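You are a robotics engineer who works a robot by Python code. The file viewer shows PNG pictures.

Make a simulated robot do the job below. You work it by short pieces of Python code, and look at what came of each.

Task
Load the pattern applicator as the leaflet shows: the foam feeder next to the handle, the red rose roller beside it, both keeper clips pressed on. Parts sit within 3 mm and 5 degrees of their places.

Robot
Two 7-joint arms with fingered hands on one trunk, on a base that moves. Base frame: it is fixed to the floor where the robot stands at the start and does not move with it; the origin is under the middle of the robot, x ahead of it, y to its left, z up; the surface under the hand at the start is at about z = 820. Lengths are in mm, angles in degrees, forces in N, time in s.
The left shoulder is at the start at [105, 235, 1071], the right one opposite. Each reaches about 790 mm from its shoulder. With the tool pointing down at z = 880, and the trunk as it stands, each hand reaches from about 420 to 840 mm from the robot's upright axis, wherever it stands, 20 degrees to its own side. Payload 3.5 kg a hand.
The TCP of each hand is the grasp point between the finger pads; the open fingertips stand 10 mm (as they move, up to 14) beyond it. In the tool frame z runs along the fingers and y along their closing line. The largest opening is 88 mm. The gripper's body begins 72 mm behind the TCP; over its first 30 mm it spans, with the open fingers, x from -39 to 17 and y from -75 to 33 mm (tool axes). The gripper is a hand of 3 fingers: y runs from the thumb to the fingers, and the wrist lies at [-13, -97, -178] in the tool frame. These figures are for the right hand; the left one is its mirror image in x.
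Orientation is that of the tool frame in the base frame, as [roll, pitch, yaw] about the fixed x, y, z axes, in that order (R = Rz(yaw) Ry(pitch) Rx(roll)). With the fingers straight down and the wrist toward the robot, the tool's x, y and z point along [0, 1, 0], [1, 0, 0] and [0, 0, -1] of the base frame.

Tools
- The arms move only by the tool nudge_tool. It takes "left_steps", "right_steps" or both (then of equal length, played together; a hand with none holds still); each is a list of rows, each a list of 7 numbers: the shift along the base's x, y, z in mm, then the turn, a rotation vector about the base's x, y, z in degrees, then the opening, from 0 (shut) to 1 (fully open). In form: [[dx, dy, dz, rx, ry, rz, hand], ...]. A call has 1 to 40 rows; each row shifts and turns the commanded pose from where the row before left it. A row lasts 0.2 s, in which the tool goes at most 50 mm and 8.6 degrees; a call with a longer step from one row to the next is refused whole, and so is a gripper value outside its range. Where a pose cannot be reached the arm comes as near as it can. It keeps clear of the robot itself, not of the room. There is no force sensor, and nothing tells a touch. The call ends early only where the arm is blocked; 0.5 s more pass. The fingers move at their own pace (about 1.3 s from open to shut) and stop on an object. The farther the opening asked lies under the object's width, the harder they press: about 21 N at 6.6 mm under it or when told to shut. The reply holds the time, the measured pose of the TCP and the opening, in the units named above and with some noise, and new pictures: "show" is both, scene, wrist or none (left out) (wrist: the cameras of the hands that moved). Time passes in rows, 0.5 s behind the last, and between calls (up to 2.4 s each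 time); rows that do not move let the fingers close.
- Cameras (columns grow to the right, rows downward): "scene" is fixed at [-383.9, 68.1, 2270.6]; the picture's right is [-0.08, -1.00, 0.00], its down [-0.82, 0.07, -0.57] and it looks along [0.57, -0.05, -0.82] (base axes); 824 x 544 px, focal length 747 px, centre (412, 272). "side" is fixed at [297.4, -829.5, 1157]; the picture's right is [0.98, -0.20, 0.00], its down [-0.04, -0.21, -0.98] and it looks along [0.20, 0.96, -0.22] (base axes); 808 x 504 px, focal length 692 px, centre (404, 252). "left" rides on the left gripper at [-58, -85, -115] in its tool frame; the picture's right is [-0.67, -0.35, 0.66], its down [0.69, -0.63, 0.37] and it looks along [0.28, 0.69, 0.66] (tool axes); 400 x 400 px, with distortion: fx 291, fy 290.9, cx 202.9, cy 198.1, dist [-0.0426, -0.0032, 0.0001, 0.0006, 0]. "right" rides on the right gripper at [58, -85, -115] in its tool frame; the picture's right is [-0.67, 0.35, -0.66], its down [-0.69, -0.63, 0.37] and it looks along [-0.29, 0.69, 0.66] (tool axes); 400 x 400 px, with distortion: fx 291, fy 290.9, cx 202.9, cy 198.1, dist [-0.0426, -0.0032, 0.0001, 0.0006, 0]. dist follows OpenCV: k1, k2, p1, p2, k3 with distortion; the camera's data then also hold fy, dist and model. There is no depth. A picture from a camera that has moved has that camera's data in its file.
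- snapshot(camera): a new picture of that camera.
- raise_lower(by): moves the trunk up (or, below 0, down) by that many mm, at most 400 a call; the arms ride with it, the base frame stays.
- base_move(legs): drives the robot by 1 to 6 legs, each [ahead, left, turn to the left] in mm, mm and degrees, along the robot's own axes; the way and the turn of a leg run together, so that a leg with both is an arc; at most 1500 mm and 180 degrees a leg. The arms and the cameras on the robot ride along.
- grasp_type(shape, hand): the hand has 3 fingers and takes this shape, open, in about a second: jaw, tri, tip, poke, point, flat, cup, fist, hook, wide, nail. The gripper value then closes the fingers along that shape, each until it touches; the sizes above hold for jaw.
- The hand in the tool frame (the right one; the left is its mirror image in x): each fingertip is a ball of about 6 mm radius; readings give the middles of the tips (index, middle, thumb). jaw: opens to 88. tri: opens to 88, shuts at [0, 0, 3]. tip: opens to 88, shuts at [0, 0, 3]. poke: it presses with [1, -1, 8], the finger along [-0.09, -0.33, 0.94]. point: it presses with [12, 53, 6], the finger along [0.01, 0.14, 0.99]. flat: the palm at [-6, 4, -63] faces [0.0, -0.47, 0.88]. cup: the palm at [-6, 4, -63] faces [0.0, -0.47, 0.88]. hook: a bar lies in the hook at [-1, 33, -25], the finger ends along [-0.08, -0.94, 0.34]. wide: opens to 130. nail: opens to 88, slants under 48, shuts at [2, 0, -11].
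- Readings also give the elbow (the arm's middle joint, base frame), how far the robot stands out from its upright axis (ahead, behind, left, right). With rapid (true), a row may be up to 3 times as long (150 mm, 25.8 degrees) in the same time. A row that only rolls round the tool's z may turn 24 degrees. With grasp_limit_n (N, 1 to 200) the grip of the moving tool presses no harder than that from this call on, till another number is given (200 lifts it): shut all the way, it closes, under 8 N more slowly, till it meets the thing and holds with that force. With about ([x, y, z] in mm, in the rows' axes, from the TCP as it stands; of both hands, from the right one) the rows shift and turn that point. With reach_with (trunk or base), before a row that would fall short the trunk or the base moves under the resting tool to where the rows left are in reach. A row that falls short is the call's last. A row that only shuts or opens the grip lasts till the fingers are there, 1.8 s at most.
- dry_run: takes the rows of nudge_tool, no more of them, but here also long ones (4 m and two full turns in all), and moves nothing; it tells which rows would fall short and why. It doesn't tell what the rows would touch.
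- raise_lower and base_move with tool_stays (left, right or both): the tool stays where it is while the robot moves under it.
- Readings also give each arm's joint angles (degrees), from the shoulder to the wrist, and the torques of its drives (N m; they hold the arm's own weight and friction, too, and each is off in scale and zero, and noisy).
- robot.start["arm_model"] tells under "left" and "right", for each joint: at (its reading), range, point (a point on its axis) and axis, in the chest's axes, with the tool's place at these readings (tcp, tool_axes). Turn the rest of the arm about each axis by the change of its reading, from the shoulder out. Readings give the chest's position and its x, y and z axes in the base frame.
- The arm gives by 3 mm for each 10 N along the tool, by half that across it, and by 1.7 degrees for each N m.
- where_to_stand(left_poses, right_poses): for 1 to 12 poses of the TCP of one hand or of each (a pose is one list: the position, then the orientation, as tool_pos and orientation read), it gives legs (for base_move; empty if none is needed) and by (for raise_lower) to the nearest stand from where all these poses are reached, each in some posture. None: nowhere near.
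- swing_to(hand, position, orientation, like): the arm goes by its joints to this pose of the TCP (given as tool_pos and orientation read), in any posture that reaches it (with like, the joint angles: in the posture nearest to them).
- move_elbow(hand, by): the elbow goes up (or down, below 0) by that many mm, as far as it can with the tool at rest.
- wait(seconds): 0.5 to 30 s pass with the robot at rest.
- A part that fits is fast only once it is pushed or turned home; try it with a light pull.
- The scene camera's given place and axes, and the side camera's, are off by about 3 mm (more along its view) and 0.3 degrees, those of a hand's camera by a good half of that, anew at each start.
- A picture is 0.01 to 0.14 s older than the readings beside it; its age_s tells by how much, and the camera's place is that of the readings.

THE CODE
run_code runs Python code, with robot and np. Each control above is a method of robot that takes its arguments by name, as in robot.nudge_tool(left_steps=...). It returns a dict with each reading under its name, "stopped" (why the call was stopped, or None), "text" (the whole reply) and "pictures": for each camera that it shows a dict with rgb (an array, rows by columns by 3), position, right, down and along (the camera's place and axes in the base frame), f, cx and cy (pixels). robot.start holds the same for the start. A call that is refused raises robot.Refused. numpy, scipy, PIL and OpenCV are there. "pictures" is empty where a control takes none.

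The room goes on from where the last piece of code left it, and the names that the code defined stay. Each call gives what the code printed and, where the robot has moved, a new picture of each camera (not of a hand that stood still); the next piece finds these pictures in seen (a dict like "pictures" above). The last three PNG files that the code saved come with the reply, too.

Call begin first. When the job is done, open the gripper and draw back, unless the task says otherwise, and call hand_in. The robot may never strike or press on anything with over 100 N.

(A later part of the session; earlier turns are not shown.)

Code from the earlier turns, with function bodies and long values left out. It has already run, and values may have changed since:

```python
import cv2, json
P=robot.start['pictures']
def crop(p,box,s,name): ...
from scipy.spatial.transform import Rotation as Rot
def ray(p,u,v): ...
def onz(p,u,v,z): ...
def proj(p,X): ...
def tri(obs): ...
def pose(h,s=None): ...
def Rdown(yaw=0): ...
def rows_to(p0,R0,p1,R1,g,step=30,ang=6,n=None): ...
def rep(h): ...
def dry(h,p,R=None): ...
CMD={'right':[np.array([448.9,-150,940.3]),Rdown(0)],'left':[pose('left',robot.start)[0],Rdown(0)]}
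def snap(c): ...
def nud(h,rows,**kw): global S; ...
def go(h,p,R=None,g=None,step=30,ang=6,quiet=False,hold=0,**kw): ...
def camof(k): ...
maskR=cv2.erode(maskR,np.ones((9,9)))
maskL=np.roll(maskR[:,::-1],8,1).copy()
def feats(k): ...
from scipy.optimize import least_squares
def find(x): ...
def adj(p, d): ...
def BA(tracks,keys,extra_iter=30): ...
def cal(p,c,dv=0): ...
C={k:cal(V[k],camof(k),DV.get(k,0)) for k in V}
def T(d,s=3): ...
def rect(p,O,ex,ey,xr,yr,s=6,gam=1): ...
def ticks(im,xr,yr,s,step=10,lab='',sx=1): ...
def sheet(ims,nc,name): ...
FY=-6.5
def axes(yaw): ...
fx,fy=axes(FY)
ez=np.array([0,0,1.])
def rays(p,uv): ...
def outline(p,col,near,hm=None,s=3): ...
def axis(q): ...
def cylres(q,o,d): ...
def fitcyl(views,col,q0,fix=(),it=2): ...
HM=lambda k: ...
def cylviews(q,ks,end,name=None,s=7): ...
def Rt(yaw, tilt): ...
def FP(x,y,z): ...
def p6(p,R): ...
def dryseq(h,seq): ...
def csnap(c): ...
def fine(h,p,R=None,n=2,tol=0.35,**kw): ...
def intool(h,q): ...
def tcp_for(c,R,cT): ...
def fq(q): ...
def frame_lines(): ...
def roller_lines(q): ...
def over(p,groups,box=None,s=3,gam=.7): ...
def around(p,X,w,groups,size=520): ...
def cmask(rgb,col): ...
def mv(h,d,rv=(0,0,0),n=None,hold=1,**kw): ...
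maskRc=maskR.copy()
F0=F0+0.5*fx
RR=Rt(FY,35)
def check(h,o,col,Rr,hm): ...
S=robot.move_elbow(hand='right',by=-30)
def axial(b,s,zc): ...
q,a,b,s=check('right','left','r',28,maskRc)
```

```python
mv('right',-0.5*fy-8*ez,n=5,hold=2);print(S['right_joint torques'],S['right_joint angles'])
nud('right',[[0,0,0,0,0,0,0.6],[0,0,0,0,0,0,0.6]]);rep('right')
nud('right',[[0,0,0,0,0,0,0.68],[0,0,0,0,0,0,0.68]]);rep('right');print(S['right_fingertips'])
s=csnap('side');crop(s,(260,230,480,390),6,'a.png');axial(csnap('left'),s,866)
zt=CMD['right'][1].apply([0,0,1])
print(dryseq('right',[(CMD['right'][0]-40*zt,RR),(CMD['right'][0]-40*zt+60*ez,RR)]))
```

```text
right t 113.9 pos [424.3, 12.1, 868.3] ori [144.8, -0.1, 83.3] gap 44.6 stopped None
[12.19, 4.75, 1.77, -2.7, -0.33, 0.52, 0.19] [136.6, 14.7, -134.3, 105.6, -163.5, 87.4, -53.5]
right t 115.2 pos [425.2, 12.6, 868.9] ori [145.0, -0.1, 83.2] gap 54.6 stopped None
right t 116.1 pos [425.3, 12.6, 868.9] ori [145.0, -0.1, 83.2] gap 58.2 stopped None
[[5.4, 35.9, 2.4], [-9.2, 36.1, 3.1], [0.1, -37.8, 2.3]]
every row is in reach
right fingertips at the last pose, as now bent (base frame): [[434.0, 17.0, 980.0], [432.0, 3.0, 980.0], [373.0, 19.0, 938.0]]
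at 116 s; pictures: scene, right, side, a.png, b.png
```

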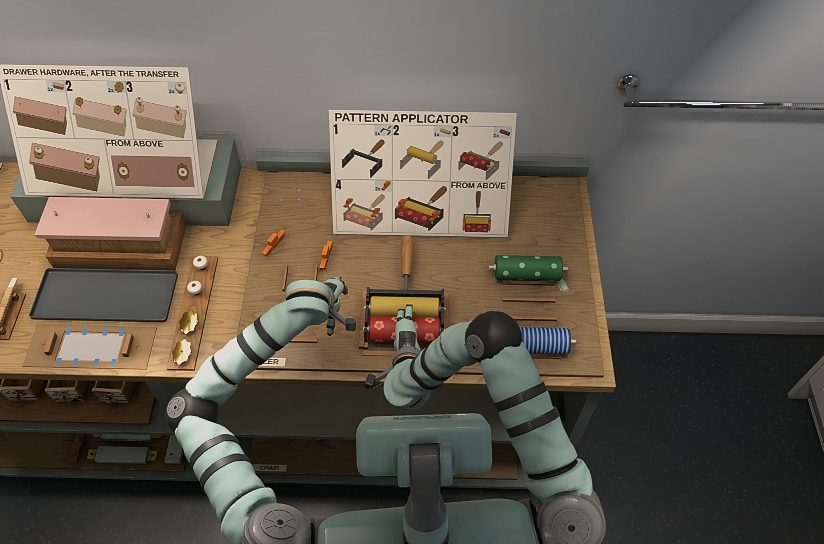

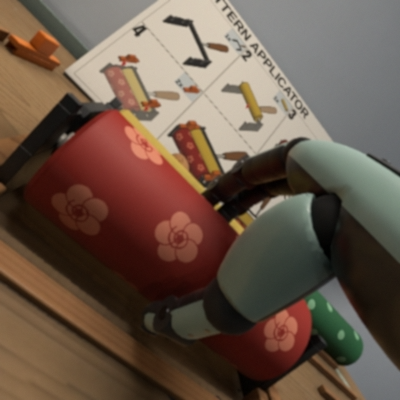

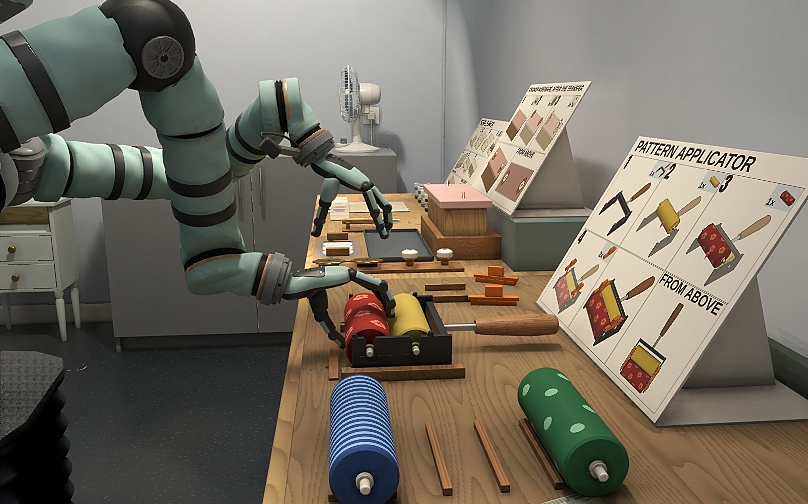

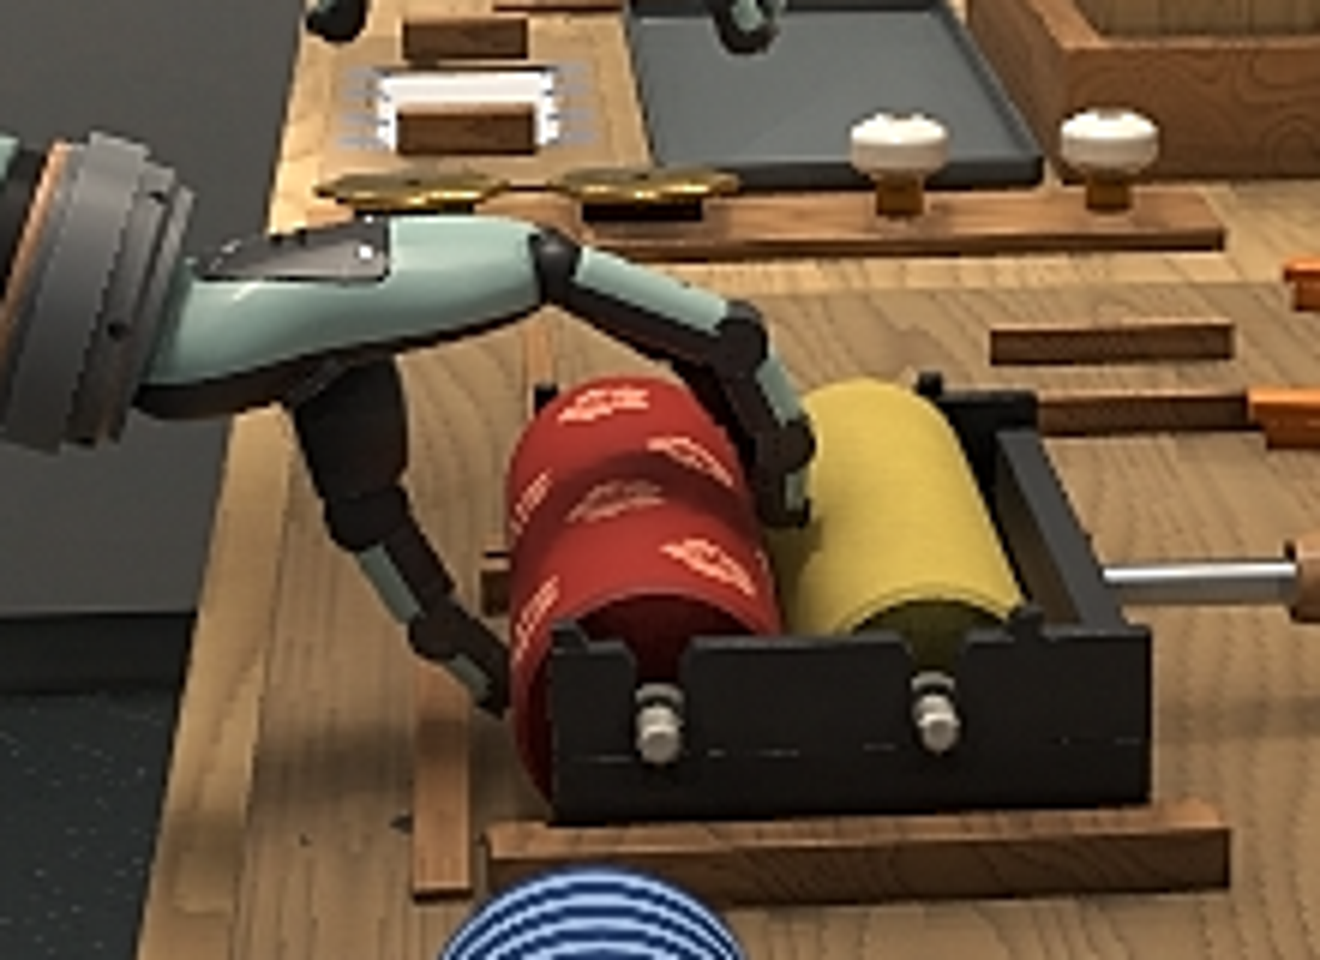

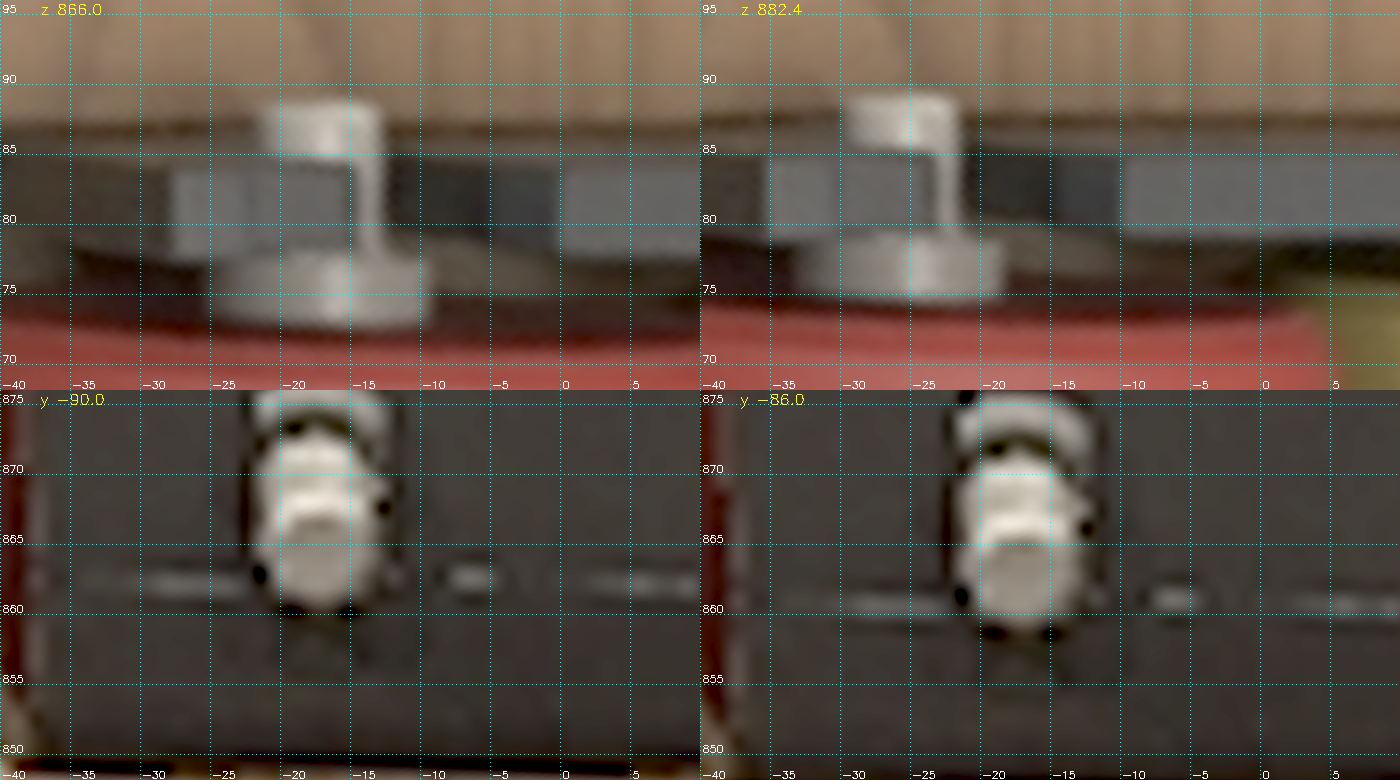

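```python
yt=CMD['right'][1].apply([0,1,0])
mv('right',-15*zt-1*yt,n=5,hold=0)
mv('right',-25*zt,n=5,hold=0)
mv('right',[0,0,65],n=4,hold=0)
go('right',[440,-150,990],Rdown(0),g=1.0,step=22,ang=5,hold=2);print(S['right_elbow'],S['right_joint angles'])
s=csnap('side');crop(s,(300,250,560,390),5,'a.png')
```

```text
right t 117.6 pos [415.1, 14.7, 881.6] ori [145.0, -0.1, 83.2] gap 58.3 stopped None
right t 118.8 pos [401.1, 16.8, 900.5] ori [145.0, -0.1, 83.3] gap 58.3 stopped None
right t 120.2 pos [400.5, 14.7, 966.2] ori [145.0, -0.1, 83.2] gap 58.3 stopped None
right t 122.3 pos [440.1, -151.1, 989.0] ori [179.7, -0.3, 89.8] gap 86.3 stopped None
[134.9, -344.9, 1265.6] [142.8, 62.2, -125.2, 102.1, -105.8, 54.3, -125.2]
at 122 s; pictures: scene, right, side, a.png
```

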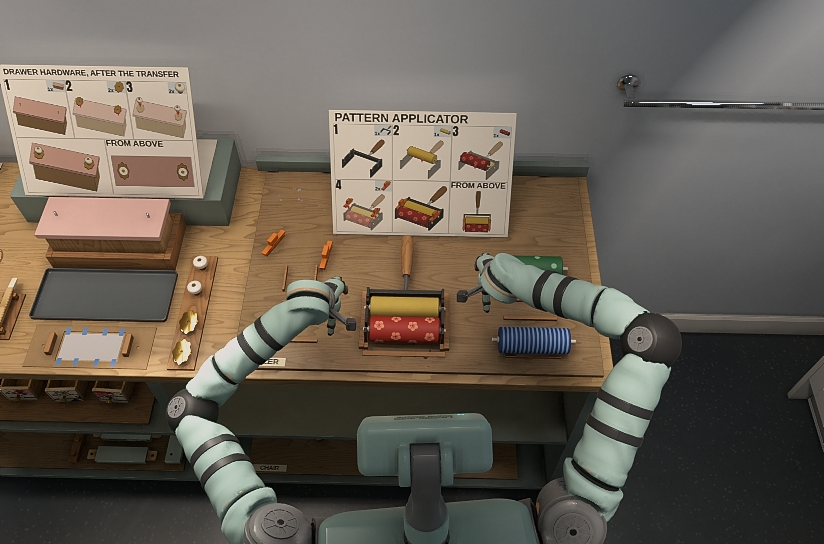

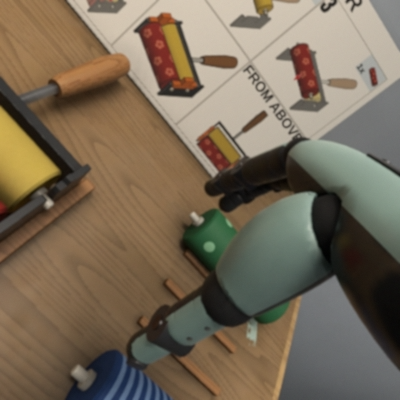

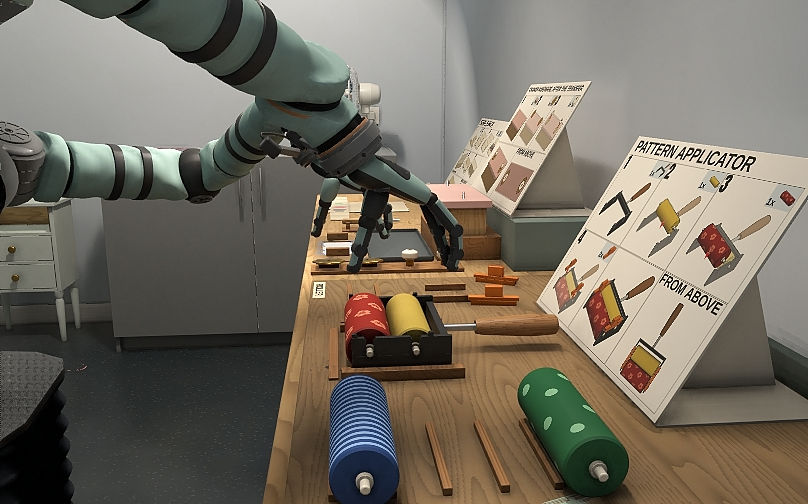

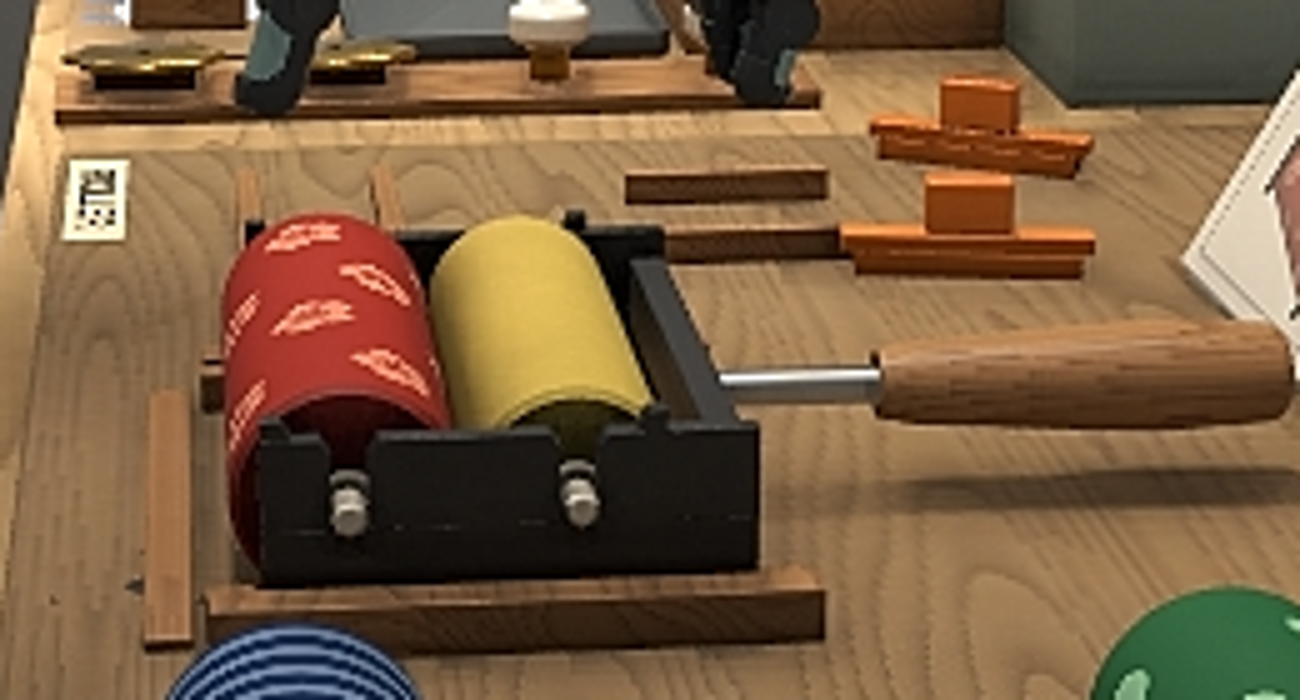

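```python
go('right',[360,-200,1020],hold=0)
S=robot.base_move(legs=[[140,0,0]]);print(S['robot x, y, heading'])
CMD['right']=list(pose('right'));CMD['left']=list(pose('left'));rep('left');rep('right')
go('left',[590,235,915],Rdown(-15),hold=2);C['c1']=csnap('left');print(S['left_elbow'])
go('left',[620,350,925],Rdown(-35),hold=2);C['c2']=csnap('left');print(S['left_elbow'])
go('left',[620,290,925],Rdown(-80),hold=2);C['c3']=csnap('left');print(S['left_elbow'],S['left_joint angles'])
for k,n in zip(['c1','c2','c3'],'abc'): crop(C[k],(0,0,400,400),3,n+'.png')
```

```text
right t 123.6 pos [358.3, -202.1, 1019.5] ori [179.8, -0.3, 89.8] gap 86.3 stopped None
[-27.4, 20.6, -0.0]
left t 125.6 pos [563.4, 150.2, 964.0] ori [-180.0, 0.0, 73.7] gap 87.9 stopped None
right t 125.6 pos [498.2, -201.8, 1019.1] ori [179.9, -0.3, 89.8] gap 86.3 stopped None
left t 127.1 pos [593.6, 236.0, 916.6] ori [179.9, 0.2, 74.8] gap 87.9 stopped None
[295.4, 452.2, 995.8]
left t 128.4 pos [622.6, 350.3, 926.2] ori [179.9, 0.4, 54.8] gap 87.9 stopped None
[281.8, 467.9, 1004.5]
left t 130.4 pos [622.9, 289.8, 925.5] ori [179.9, 0.1, 9.7] gap 87.9 stopped None
[338.7, 395.8, 1023.0] [79.9, 47.8, -23.5, 50.3, 130.2, -119.1, -24.8]
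at 130 s; pictures: scene, right, left, side, a.png, b.png, c.png
```

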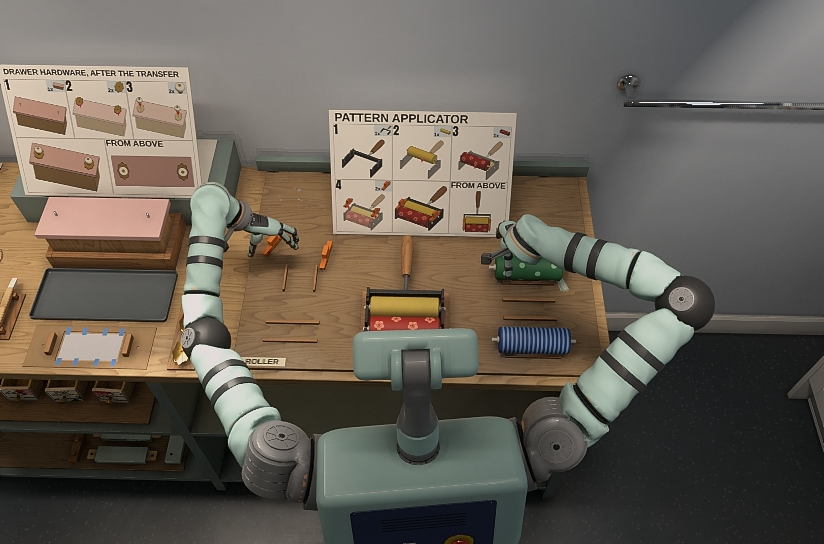

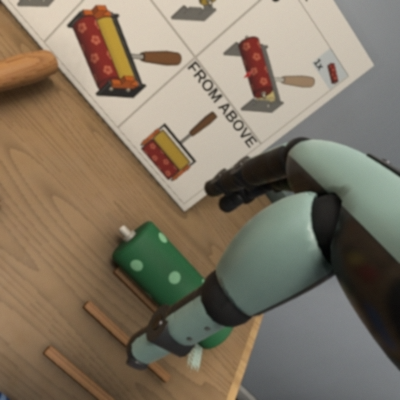

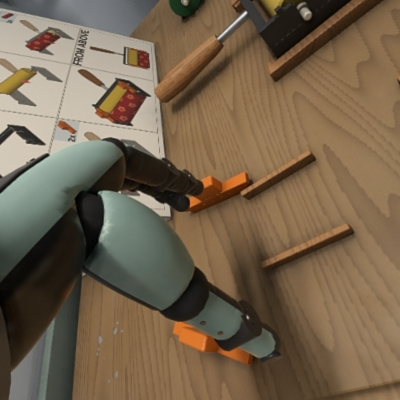

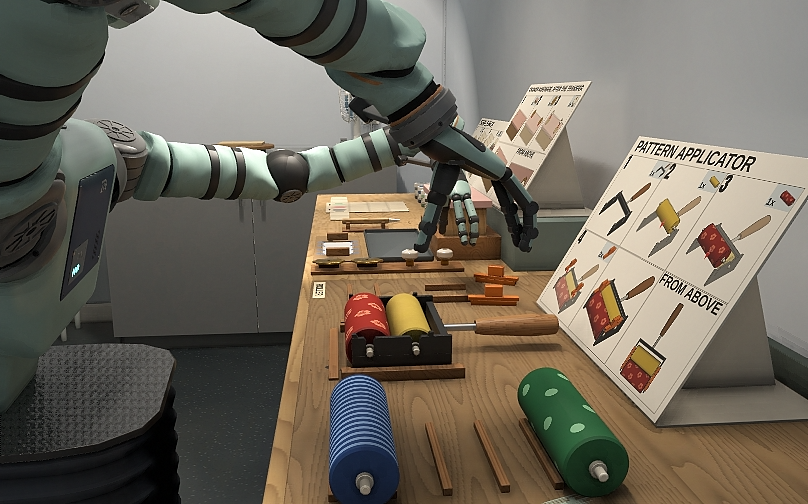

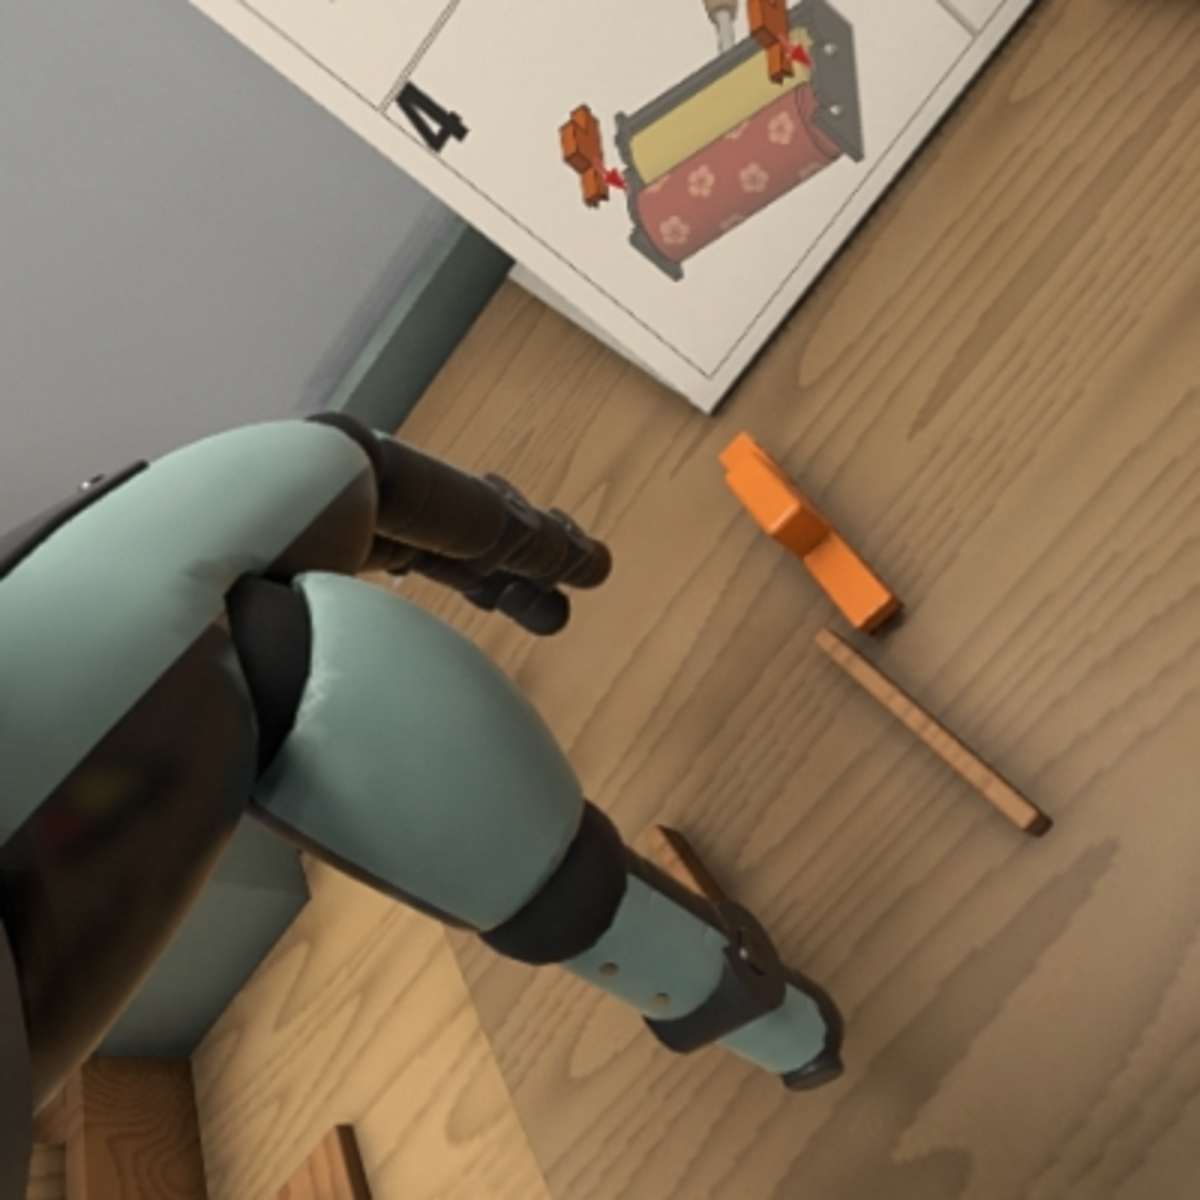

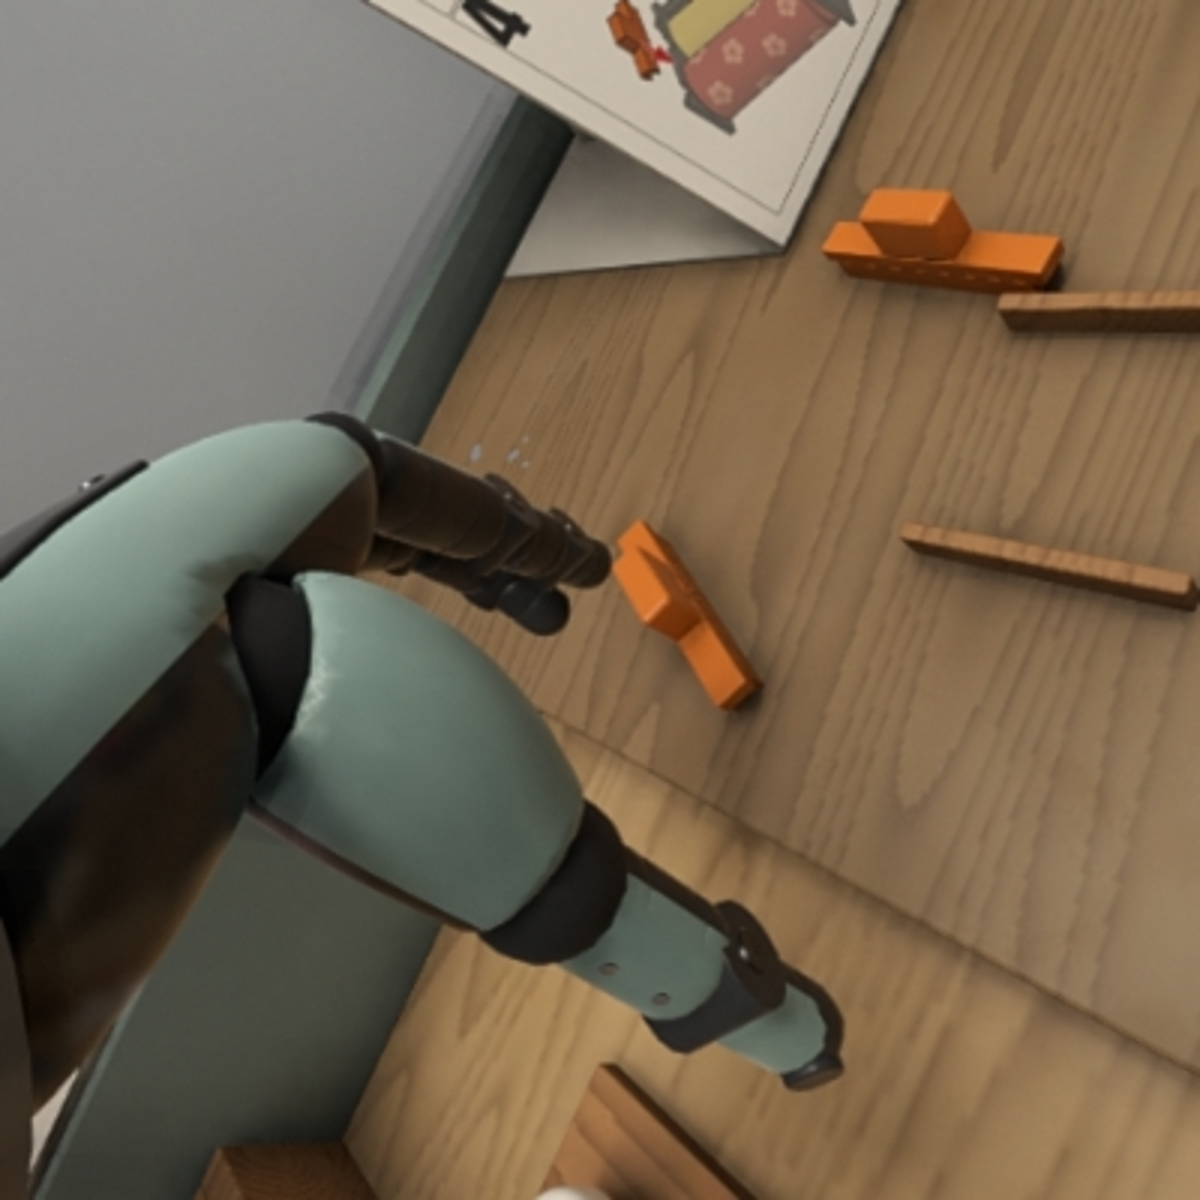

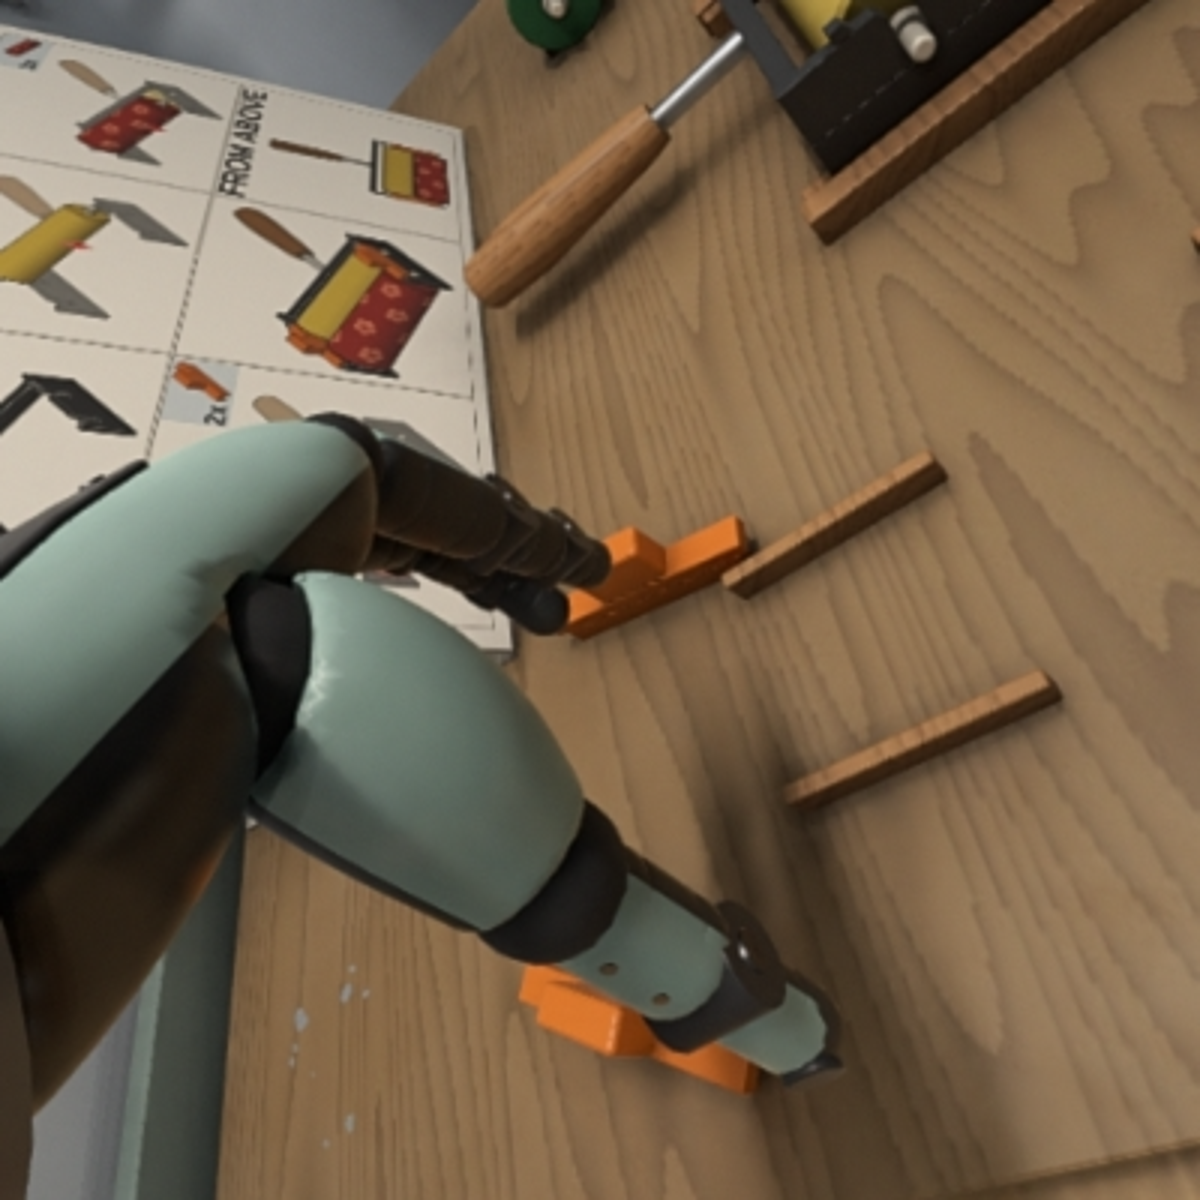

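```python
a=T({'c1':(862,630),'c2':(1042,275),'c3':(746,540)});b=T({'c1':(895,596),'c2':(1063,238),'c3':(736,516)});c=T({'c1':(745,432),'c2':(838,223)})
print(np.linalg.norm(b-c),np.linalg.norm(a-b),np.degrees(np.arctan2(*(c-b)[1::-1])))
# clip origin: middle of the bar's top face. shape: bar L,W,T ; skirt L,W,depth ; tab L,W,H
def boxes(sh):
    Lb,Wb,Tb,Ls,Ws,Ds,Lt,Wt,Ht=sh
    return [(np.array([0,0,-Tb/2]),np.array([Lb,Wb,Tb])/2),(np.array([0,0,-Ds/2]),np.array([Ls,Ws,Ds])/2),(np.array([0,0,Ht/2]),np.array([Lt,Wt,Ht])/2)]
def Rc(ps): return Rot.from_euler('xyz',ps[3:6],degrees=True)
def clipres(ps,sh,o,d):
    Ri=Rc(ps).inv();o=Ri.apply(o-ps[:3]);d=Ri.apply(d);out=[]
    for c,h in boxes(sh):
        def sdf(t):
            q=np.abs(o+d*t[:,None]-c)-(h-.7);return np.linalg.norm(np.maximum(q,0),axis=1)+np.minimum(q.max(1),0)-.7
        t=((c-o)*d).sum(1);lo=t-50;hi=t+50
        for i in range(30):
            m1=lo+(hi-lo)*.382;m2=lo+(hi-lo)*.618;w=sdf(m1)<sdf(m2);hi=np.where(w,m2,hi);lo=np.where(w,lo,m1)
        out.append(sdf((lo+hi)/2))
    return np.min(out,0)
def cmask(rgb,col):
    h=cv2.cvtColor(rgb,cv2.COLOR_RGB2HSV).astype(int);H,Sa,Va=h[...,0],h[...,1],h[...,2]
    if col=='y': return (H>=19)&(H<=32)&(Sa>135)&(Va>25)
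    if col=='r': return ((H<=8)|(H>=172))&(Sa>105)&(Va>30)
    if col=='o': return (H>=6)&(H<=16)&(Sa>172)&(Va>60)
def ooutline(p,ps,sh,hm,s=3,gate=4):
    im=cv2.resize(p['rgb'],None,fx=s,fy=s,interpolation=cv2.INTER_CUBIC)
    m=cv2.morphologyEx(cmask(im,'o').astype(np.uint8),cv2.MORPH_OPEN,np.ones((5,5)))
    cs,_=cv2.findContours(m,cv2.RETR_EXTERNAL,cv2.CHAIN_APPROX_NONE);cs=[c[:,0] for c in cs if len(c)>40]
    if not cs: return np.zeros((0,2))
    uv=(np.vstack(cs)[::3]+.5)/s;H,W=p['rgb'].shape[:2]
    uv=uv[(uv[:,0]>2)&(uv[:,1]>2)&(uv[:,0]<W-2)&(uv[:,1]<H-2)]
    if hm is not None: uv=uv[hm[uv[:,1].astype(int),uv[:,0].astype(int)]>0]
    if len(uv)==0: return uv
    return uv[np.abs(clipres(ps,sh,*rays(p,uv)))<gate]
def fitclip(views,ps,sh,free,it=2):
    x=np.r_[ps,sh].astype(float)
    for _ in range(it):
        O=[];D=[]
        for p,hm in views:
            uv=ooutline(p,x[:6],x[6:],hm)
            if len(uv): o,d=rays(p,uv);O.append(o);D.append(d)
        O=np.vstack(O);D=np.vstack(D)
        def f(y): z=x.copy();z[free]=y;return clipres(z[:6],z[6:],O,D)
        def jac(y): return np.stack([(f(y+e*.02)-f(y-e*.02))/.04 for e in np.eye(len(y))],1)
        r=least_squares(f,x[free],jac=jac,loss='cauchy',f_scale=.5,max_nfev=25);x[free]=r.x
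    print('clip',x[:6],x[6:],'med',round(np.median(np.abs(r.fun)),2),len(r.fun));return x[:6],x[6:]
def clip_lines(ps,sh):
    L=[]
    for c,h in boxes(sh):
        P_=lambda s:Rc(ps).apply(c+h*np.array(s))+ps[:3]
        for z in(-1,1): L.append(P_([[-1,-1,z],[1,-1,z],[1,1,z],[-1,1,z],[-1,-1,z]]))
        for x in(-1,1):
            for y in(-1,1): L.append(P_([[x,y,-1],[x,y,1]]))
    return L
yaw=np.degrees(np.arctan2(*(c-b)[1::-1]));cen=(a+c)/2
HMx=lambda k:maskL if k[0] in'lc' else maskR if k[0]=='r' else None
ks=['c1','c2','c3','l1','l6','l7','l8','r4','r5','r6','r7','side']
K1,SH=fitclip([(C[k],HMx(k)) for k in ks],[*cen,0,0,yaw],[82,13,5,74,13,14,28,12,18],[0,1,2,5]+list(range(6,15)))
sheet([around(C[k],K1[:3],w,[(clip_lines(K1,SH),(0,255,255))],400) for k,w in[('c1',100),('c2',100),('c3',100),('l1',70),('l6',80),('r4',80),('r7',70),('side',60)]],4,'a.png')
```

```text
[616.74 195.64 847.07] 1.8
[615.52 184.06 846.  ] 0.4
[692.5  163.34 846.67] 0.3
79.72378801188925 11.690324858459926 -15.066738800683437
clip [656.03 179.32 846.43   0.     0.   -15.63] [78.85 11.75  6.42 64.06 10.09 13.54 26.51 10.31 17.74] med 0.35 1635
at 130 s; pictures: a.png
```

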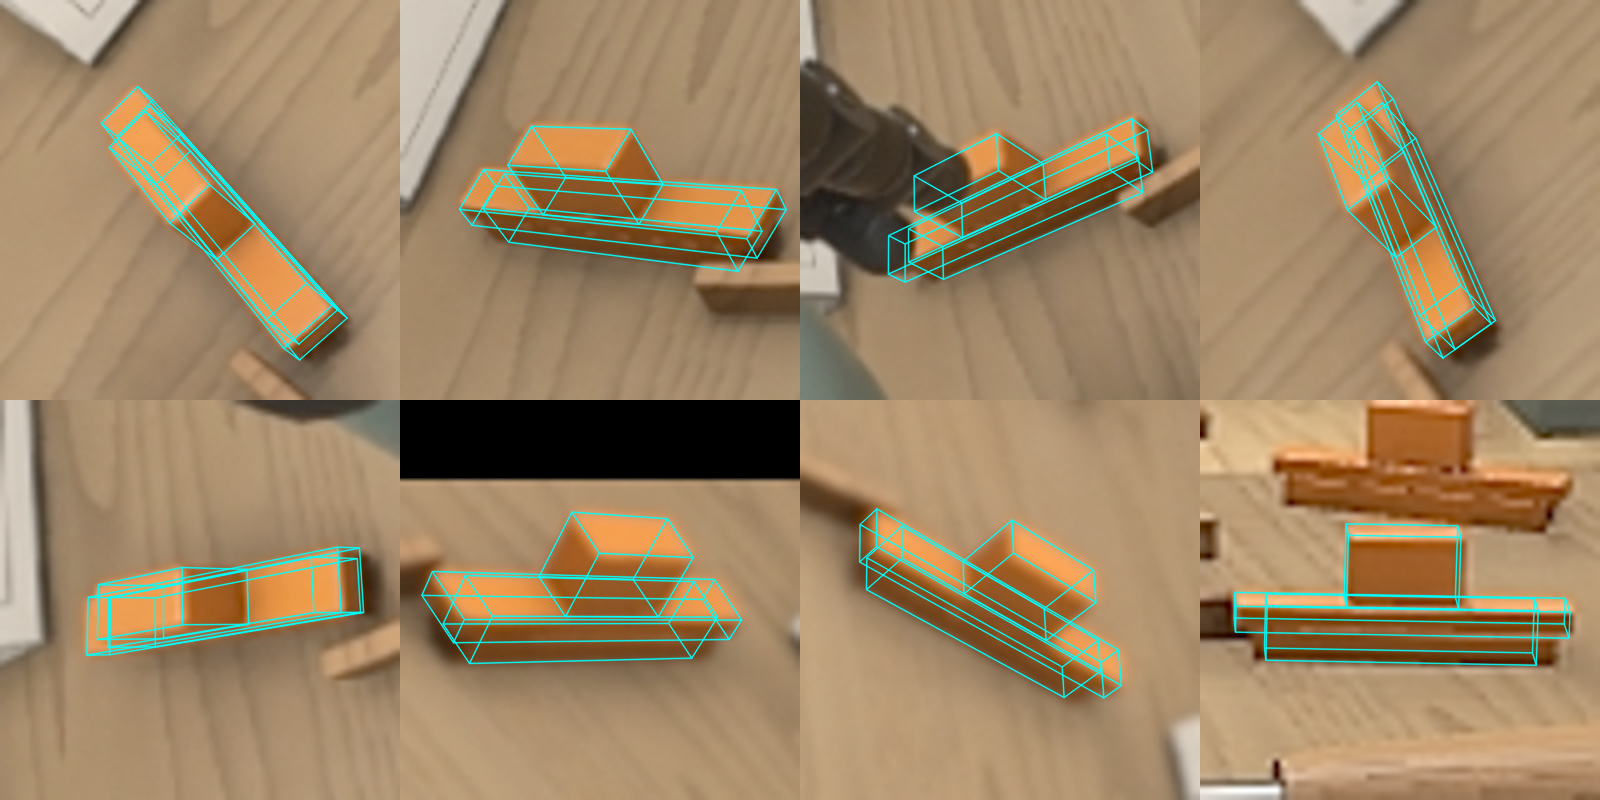

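```python
SH=np.array([79.3,11.8,5,71,11,13.7,26.4,10.3,17.8])
a=T({'c2':(723,708),'c3':(750,1091)});c=T({'c2':(640,520),'l1':(541,414)})
yaw=np.degrees(np.arctan2(*(c-a)[1::-1]))+8.4;cen=(a+c)/2;cen[2]=846.5
ks2=['c2','c3','l0','l1','l8','r7','r8','side']
K2,_=fitclip([(C[k],HMx(k)) for k in ks2],[*cen,0,0,yaw],SH,[0,1,2,5],it=3)
sheet([around(C[k],K2[:3],w,[(clip_lines(K2,SH),(0,255,255))],400) for k,w in zip(ks2,[100,100,60,70,70,70,70,60])],4,'a.png')
G1=(K1[:3]+[0,0,12],Rdown(K1[5]-90));G2=(K2[:3]+[0,0,12],Rdown(K2[5]-90))
PL=(FP(8.8,83,899),Rdown(FY-90));PR=(FP(8.8,-83,899),Rdown(FY-90))
for nm,ps in [('G1',[G1]),('G2',[G2]),('PL',[PL]),('PR',[PR]),('G1,PR',[G1,PR]),('all',[G1,G2,PL,PR])]:
    print(nm,robot.where_to_stand(left_poses=[p6(*x) for x in ps])['text'].replace('\n',' '))
print(dryseq('left',[(G1[0]+[0,0,50],G1[1]),G1]))
print(dryseq('left',[(G2[0]+[0,0,50],G2[1]),G2]))
```

```text
[667.16 331.17 852.74] 0.3
[733.96 275.13 844.66] 0.3
clip [704.05 302.91 846.31   0.     0.   -35.31] [79.3 11.8  5.  71.  11.  13.7 26.4 10.3 17.8] med 0.5 544
G1 legs: [[75.0, 0.0, 0.0], [0.0, 0.0, -15.0]] by: -100.0
G2 legs: [[75.0, 150.0, 0.0], [0.0, 0.0, -30.0]] by: -100.0
PL legs: [] by: 0.0
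PR legs: [] by: 0.0
G1,PR legs: [[75.0, 0.0, 0.0], [0.0, 0.0, -15.0]] by: -100.0
all legs: [[75.0, 150.0, 0.0], [0.0, 0.0, -30.0]] by: -100.0
left hand would fall short: row 2, 3 (row 2: the arm is stretched; short by 48.0 mm and 10.0 degrees; the last pose is in reach with the trunk moved by -100.0 mm; with reach_with the robot looks for a place from which the rows are in reach)
left fingertips at the last pose, as now bent (base frame): [[640.0, 134.0, 857.0], [654.0, 130.0, 856.0], [672.0, 228.0, 858.0]]
left hand would fall short: row 1, 2, 3 (row 1: the arm is stretched; short by 26.0 mm and 14.0 degrees; no clear posture reaches the last pose from here; it does with the base 200.0 mm ahead and 0.0 to the left; with reach_with the robot looks for a place from which the rows are in reach)
left fingertips at the last pose, as now bent (base frame): [[674.0, 267.0, 857.0], [685.0, 258.0, 856.0], [735.0, 345.0, 858.0]]
at 130 s; pictures: scene, side, a.png
```

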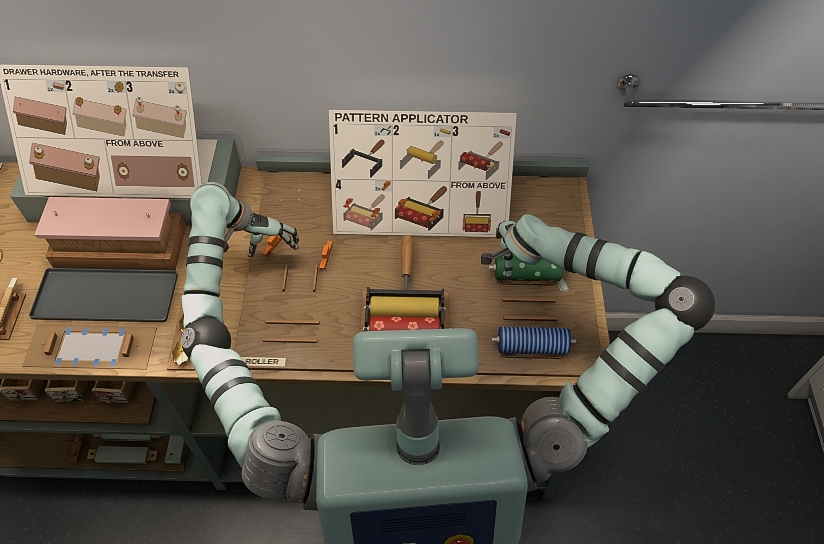

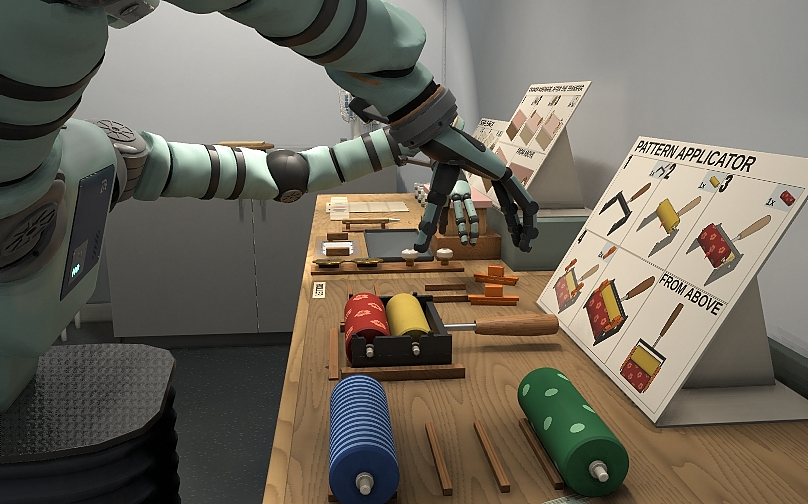

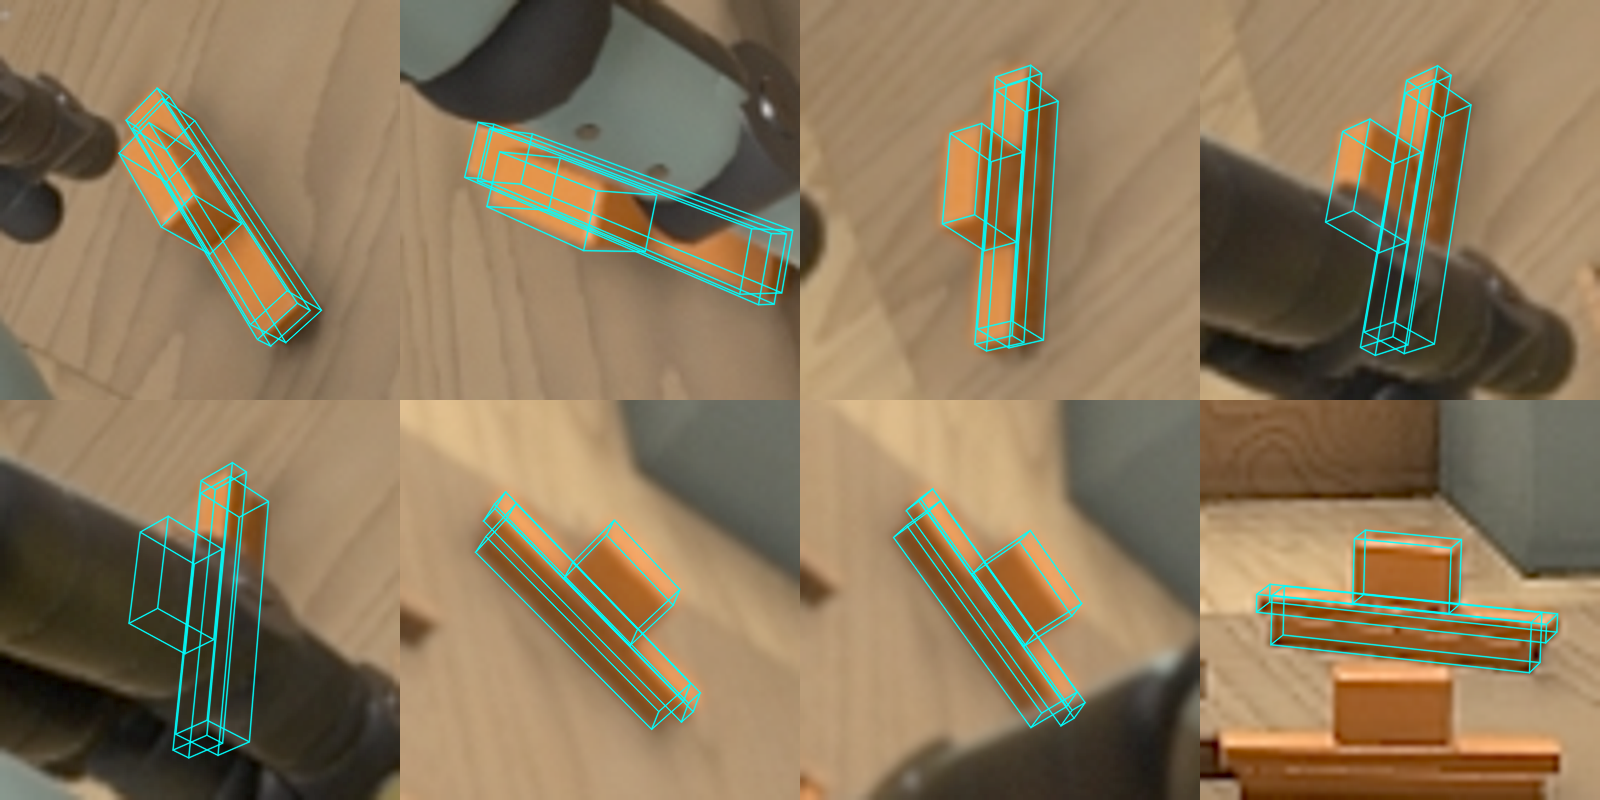

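```python
sc=P['scene']
e=[onz(sc,u,v,820) for u,v in[(100,376),(240,379),(600,387)]];print(e)
print('leaflet corner');T({'c1':(710,415),'c2':(785,253),'c3':(515,657)})
print('grey box corner');T({'r7':(817,253),'l1':(366,388),'l7':(345,400)})
print('grey box top');T({'r7':(748,22),'r8':(922,265)})
print('grey box front');T({'r7':(642,138),'r8':(805,345),'c1':(308,897)})
print('pink corner');T({'r8':(915,125),'l0':(305,852)})
go('left',[540,290,985],Rdown(-80),hold=0)
```

```text
[array([395.86, 679.07, 820.  ]), array([364.67, 378.46, 820.  ]), array([ 284.51, -387.48,  820.  ])]
leaflet corner
[722.76 160.93 835.33] 0.3
grey box corner
[907.4  352.06 848.68] 7.4
grey box top
[842.62 491.2  893.9 ] 0.4
grey box front
[776.34 413.16 826.32] 0.5
pink corner
[754.13 598.32 913.63] 27.2
left t 131.7 pos [542.2, 290.2, 985.2] ori [-180.0, -0.1, 9.9] gap 87.9 stopped None
at 132 s; pictures: scene, left, side
```

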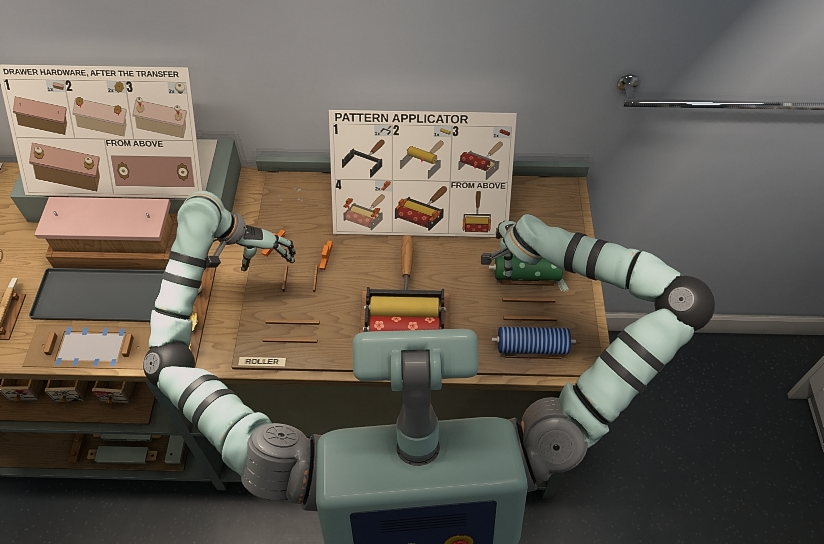

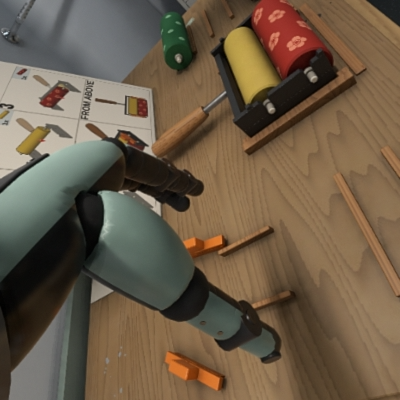

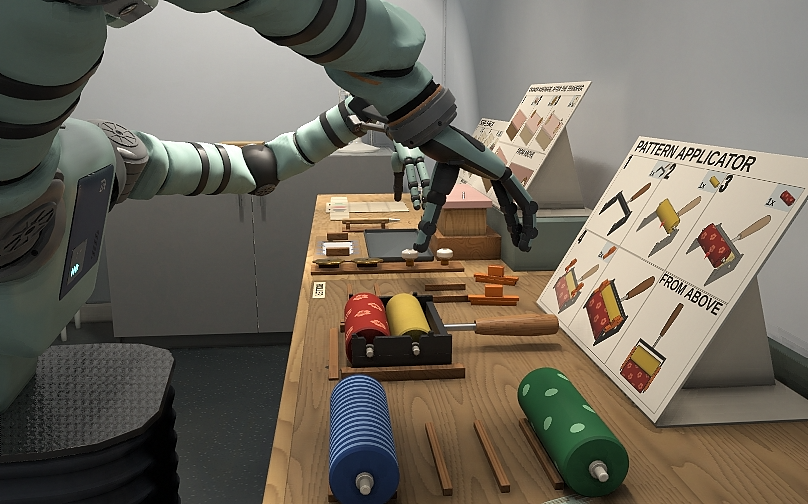

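```python
S=robot.base_move(legs=[[20,180,0],[0,0,-15],[25,5,0]]);print(S['text'])
CMD['right']=list(pose('right'));CMD['left']=list(pose('left'))
print(dryseq('left',[(G1[0]+[0,0,70],G1[1]),G1,(G1[0]+[0,0,90],G1[1]),(PR[0]+[0,0,50],PR[1]),PR]))
print(dryseq('left',[(G2[0]+[0,0,70],G2[1]),G2,(G2[0]+[0,0,90],G2[1]),(PL[0]+[0,0,50],PL[1]),PL]))
```

```text
t: 135.1
left_tool_pos: [640.7, 308.1, 986.1]
left_orientation: [179.9, 0.1, -5.5]
left_finger_gap: 87.9
left_shape: jaw
left_fingertips: [[-5.3, 48.1, 1.7], [9.2, 49.6, 3.2], [0.1, -50.5, 1.5]]
left_joint angles: [72.0, 61.4, -20.6, 79.5, 143.1, -120.0, -5.6]
left_joint torques: [10.73, 5.63, 4.66, 1.83, 0.38, 0.34, 0.26]
left_elbow: [444.0, 541.5, 1027.3]
right_tool_pos: [469.1, -154.7, 1017.8]
right_orientation: [-180.0, -0.3, 74.5]
right_finger_gap: 86.3
right_shape: jaw
right_fingertips: [[4.7, 48.7, 2.0], [-8.3, 50.3, 2.8], [-0.6, -49.6, 1.0]]
right_joint angles: [148.1, 82.2, -120.9, 120.3, -113.4, 67.6, -130.7]
right_joint torques: [8.89, -2.51, 4.77, -2.51, -0.4, -0.03, 0.21]
right_elbow: [126.2, -293.8, 1251.5]
trunk travel left (down, up): [-148.0, 307.0]
robot x, y, heading: [11.5, 195.5, -15.0]
stands out: [619.0, 265.0, 518.0, 520.0]
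chest position: [64.3, 185.2, 1064.6]
chest axes: [[0.9341, -0.2547, -0.25], [0.263, 0.9648, -0.0004], [0.2413, -0.0654, 0.9682]]
every row is in reach
left fingertips at the last pose, as now bent (base frame): [[430.0, -120.0, 897.0], [444.0, -123.0, 896.0], [447.0, -22.0, 898.0]]
every row is in reach
left fingertips at the last pose, as now bent (base frame): [[449.0, 45.0, 897.0], [463.0, 42.0, 896.0], [465.0, 143.0, 898.0]]
at 135 s; pictures: scene, right, left, side
```

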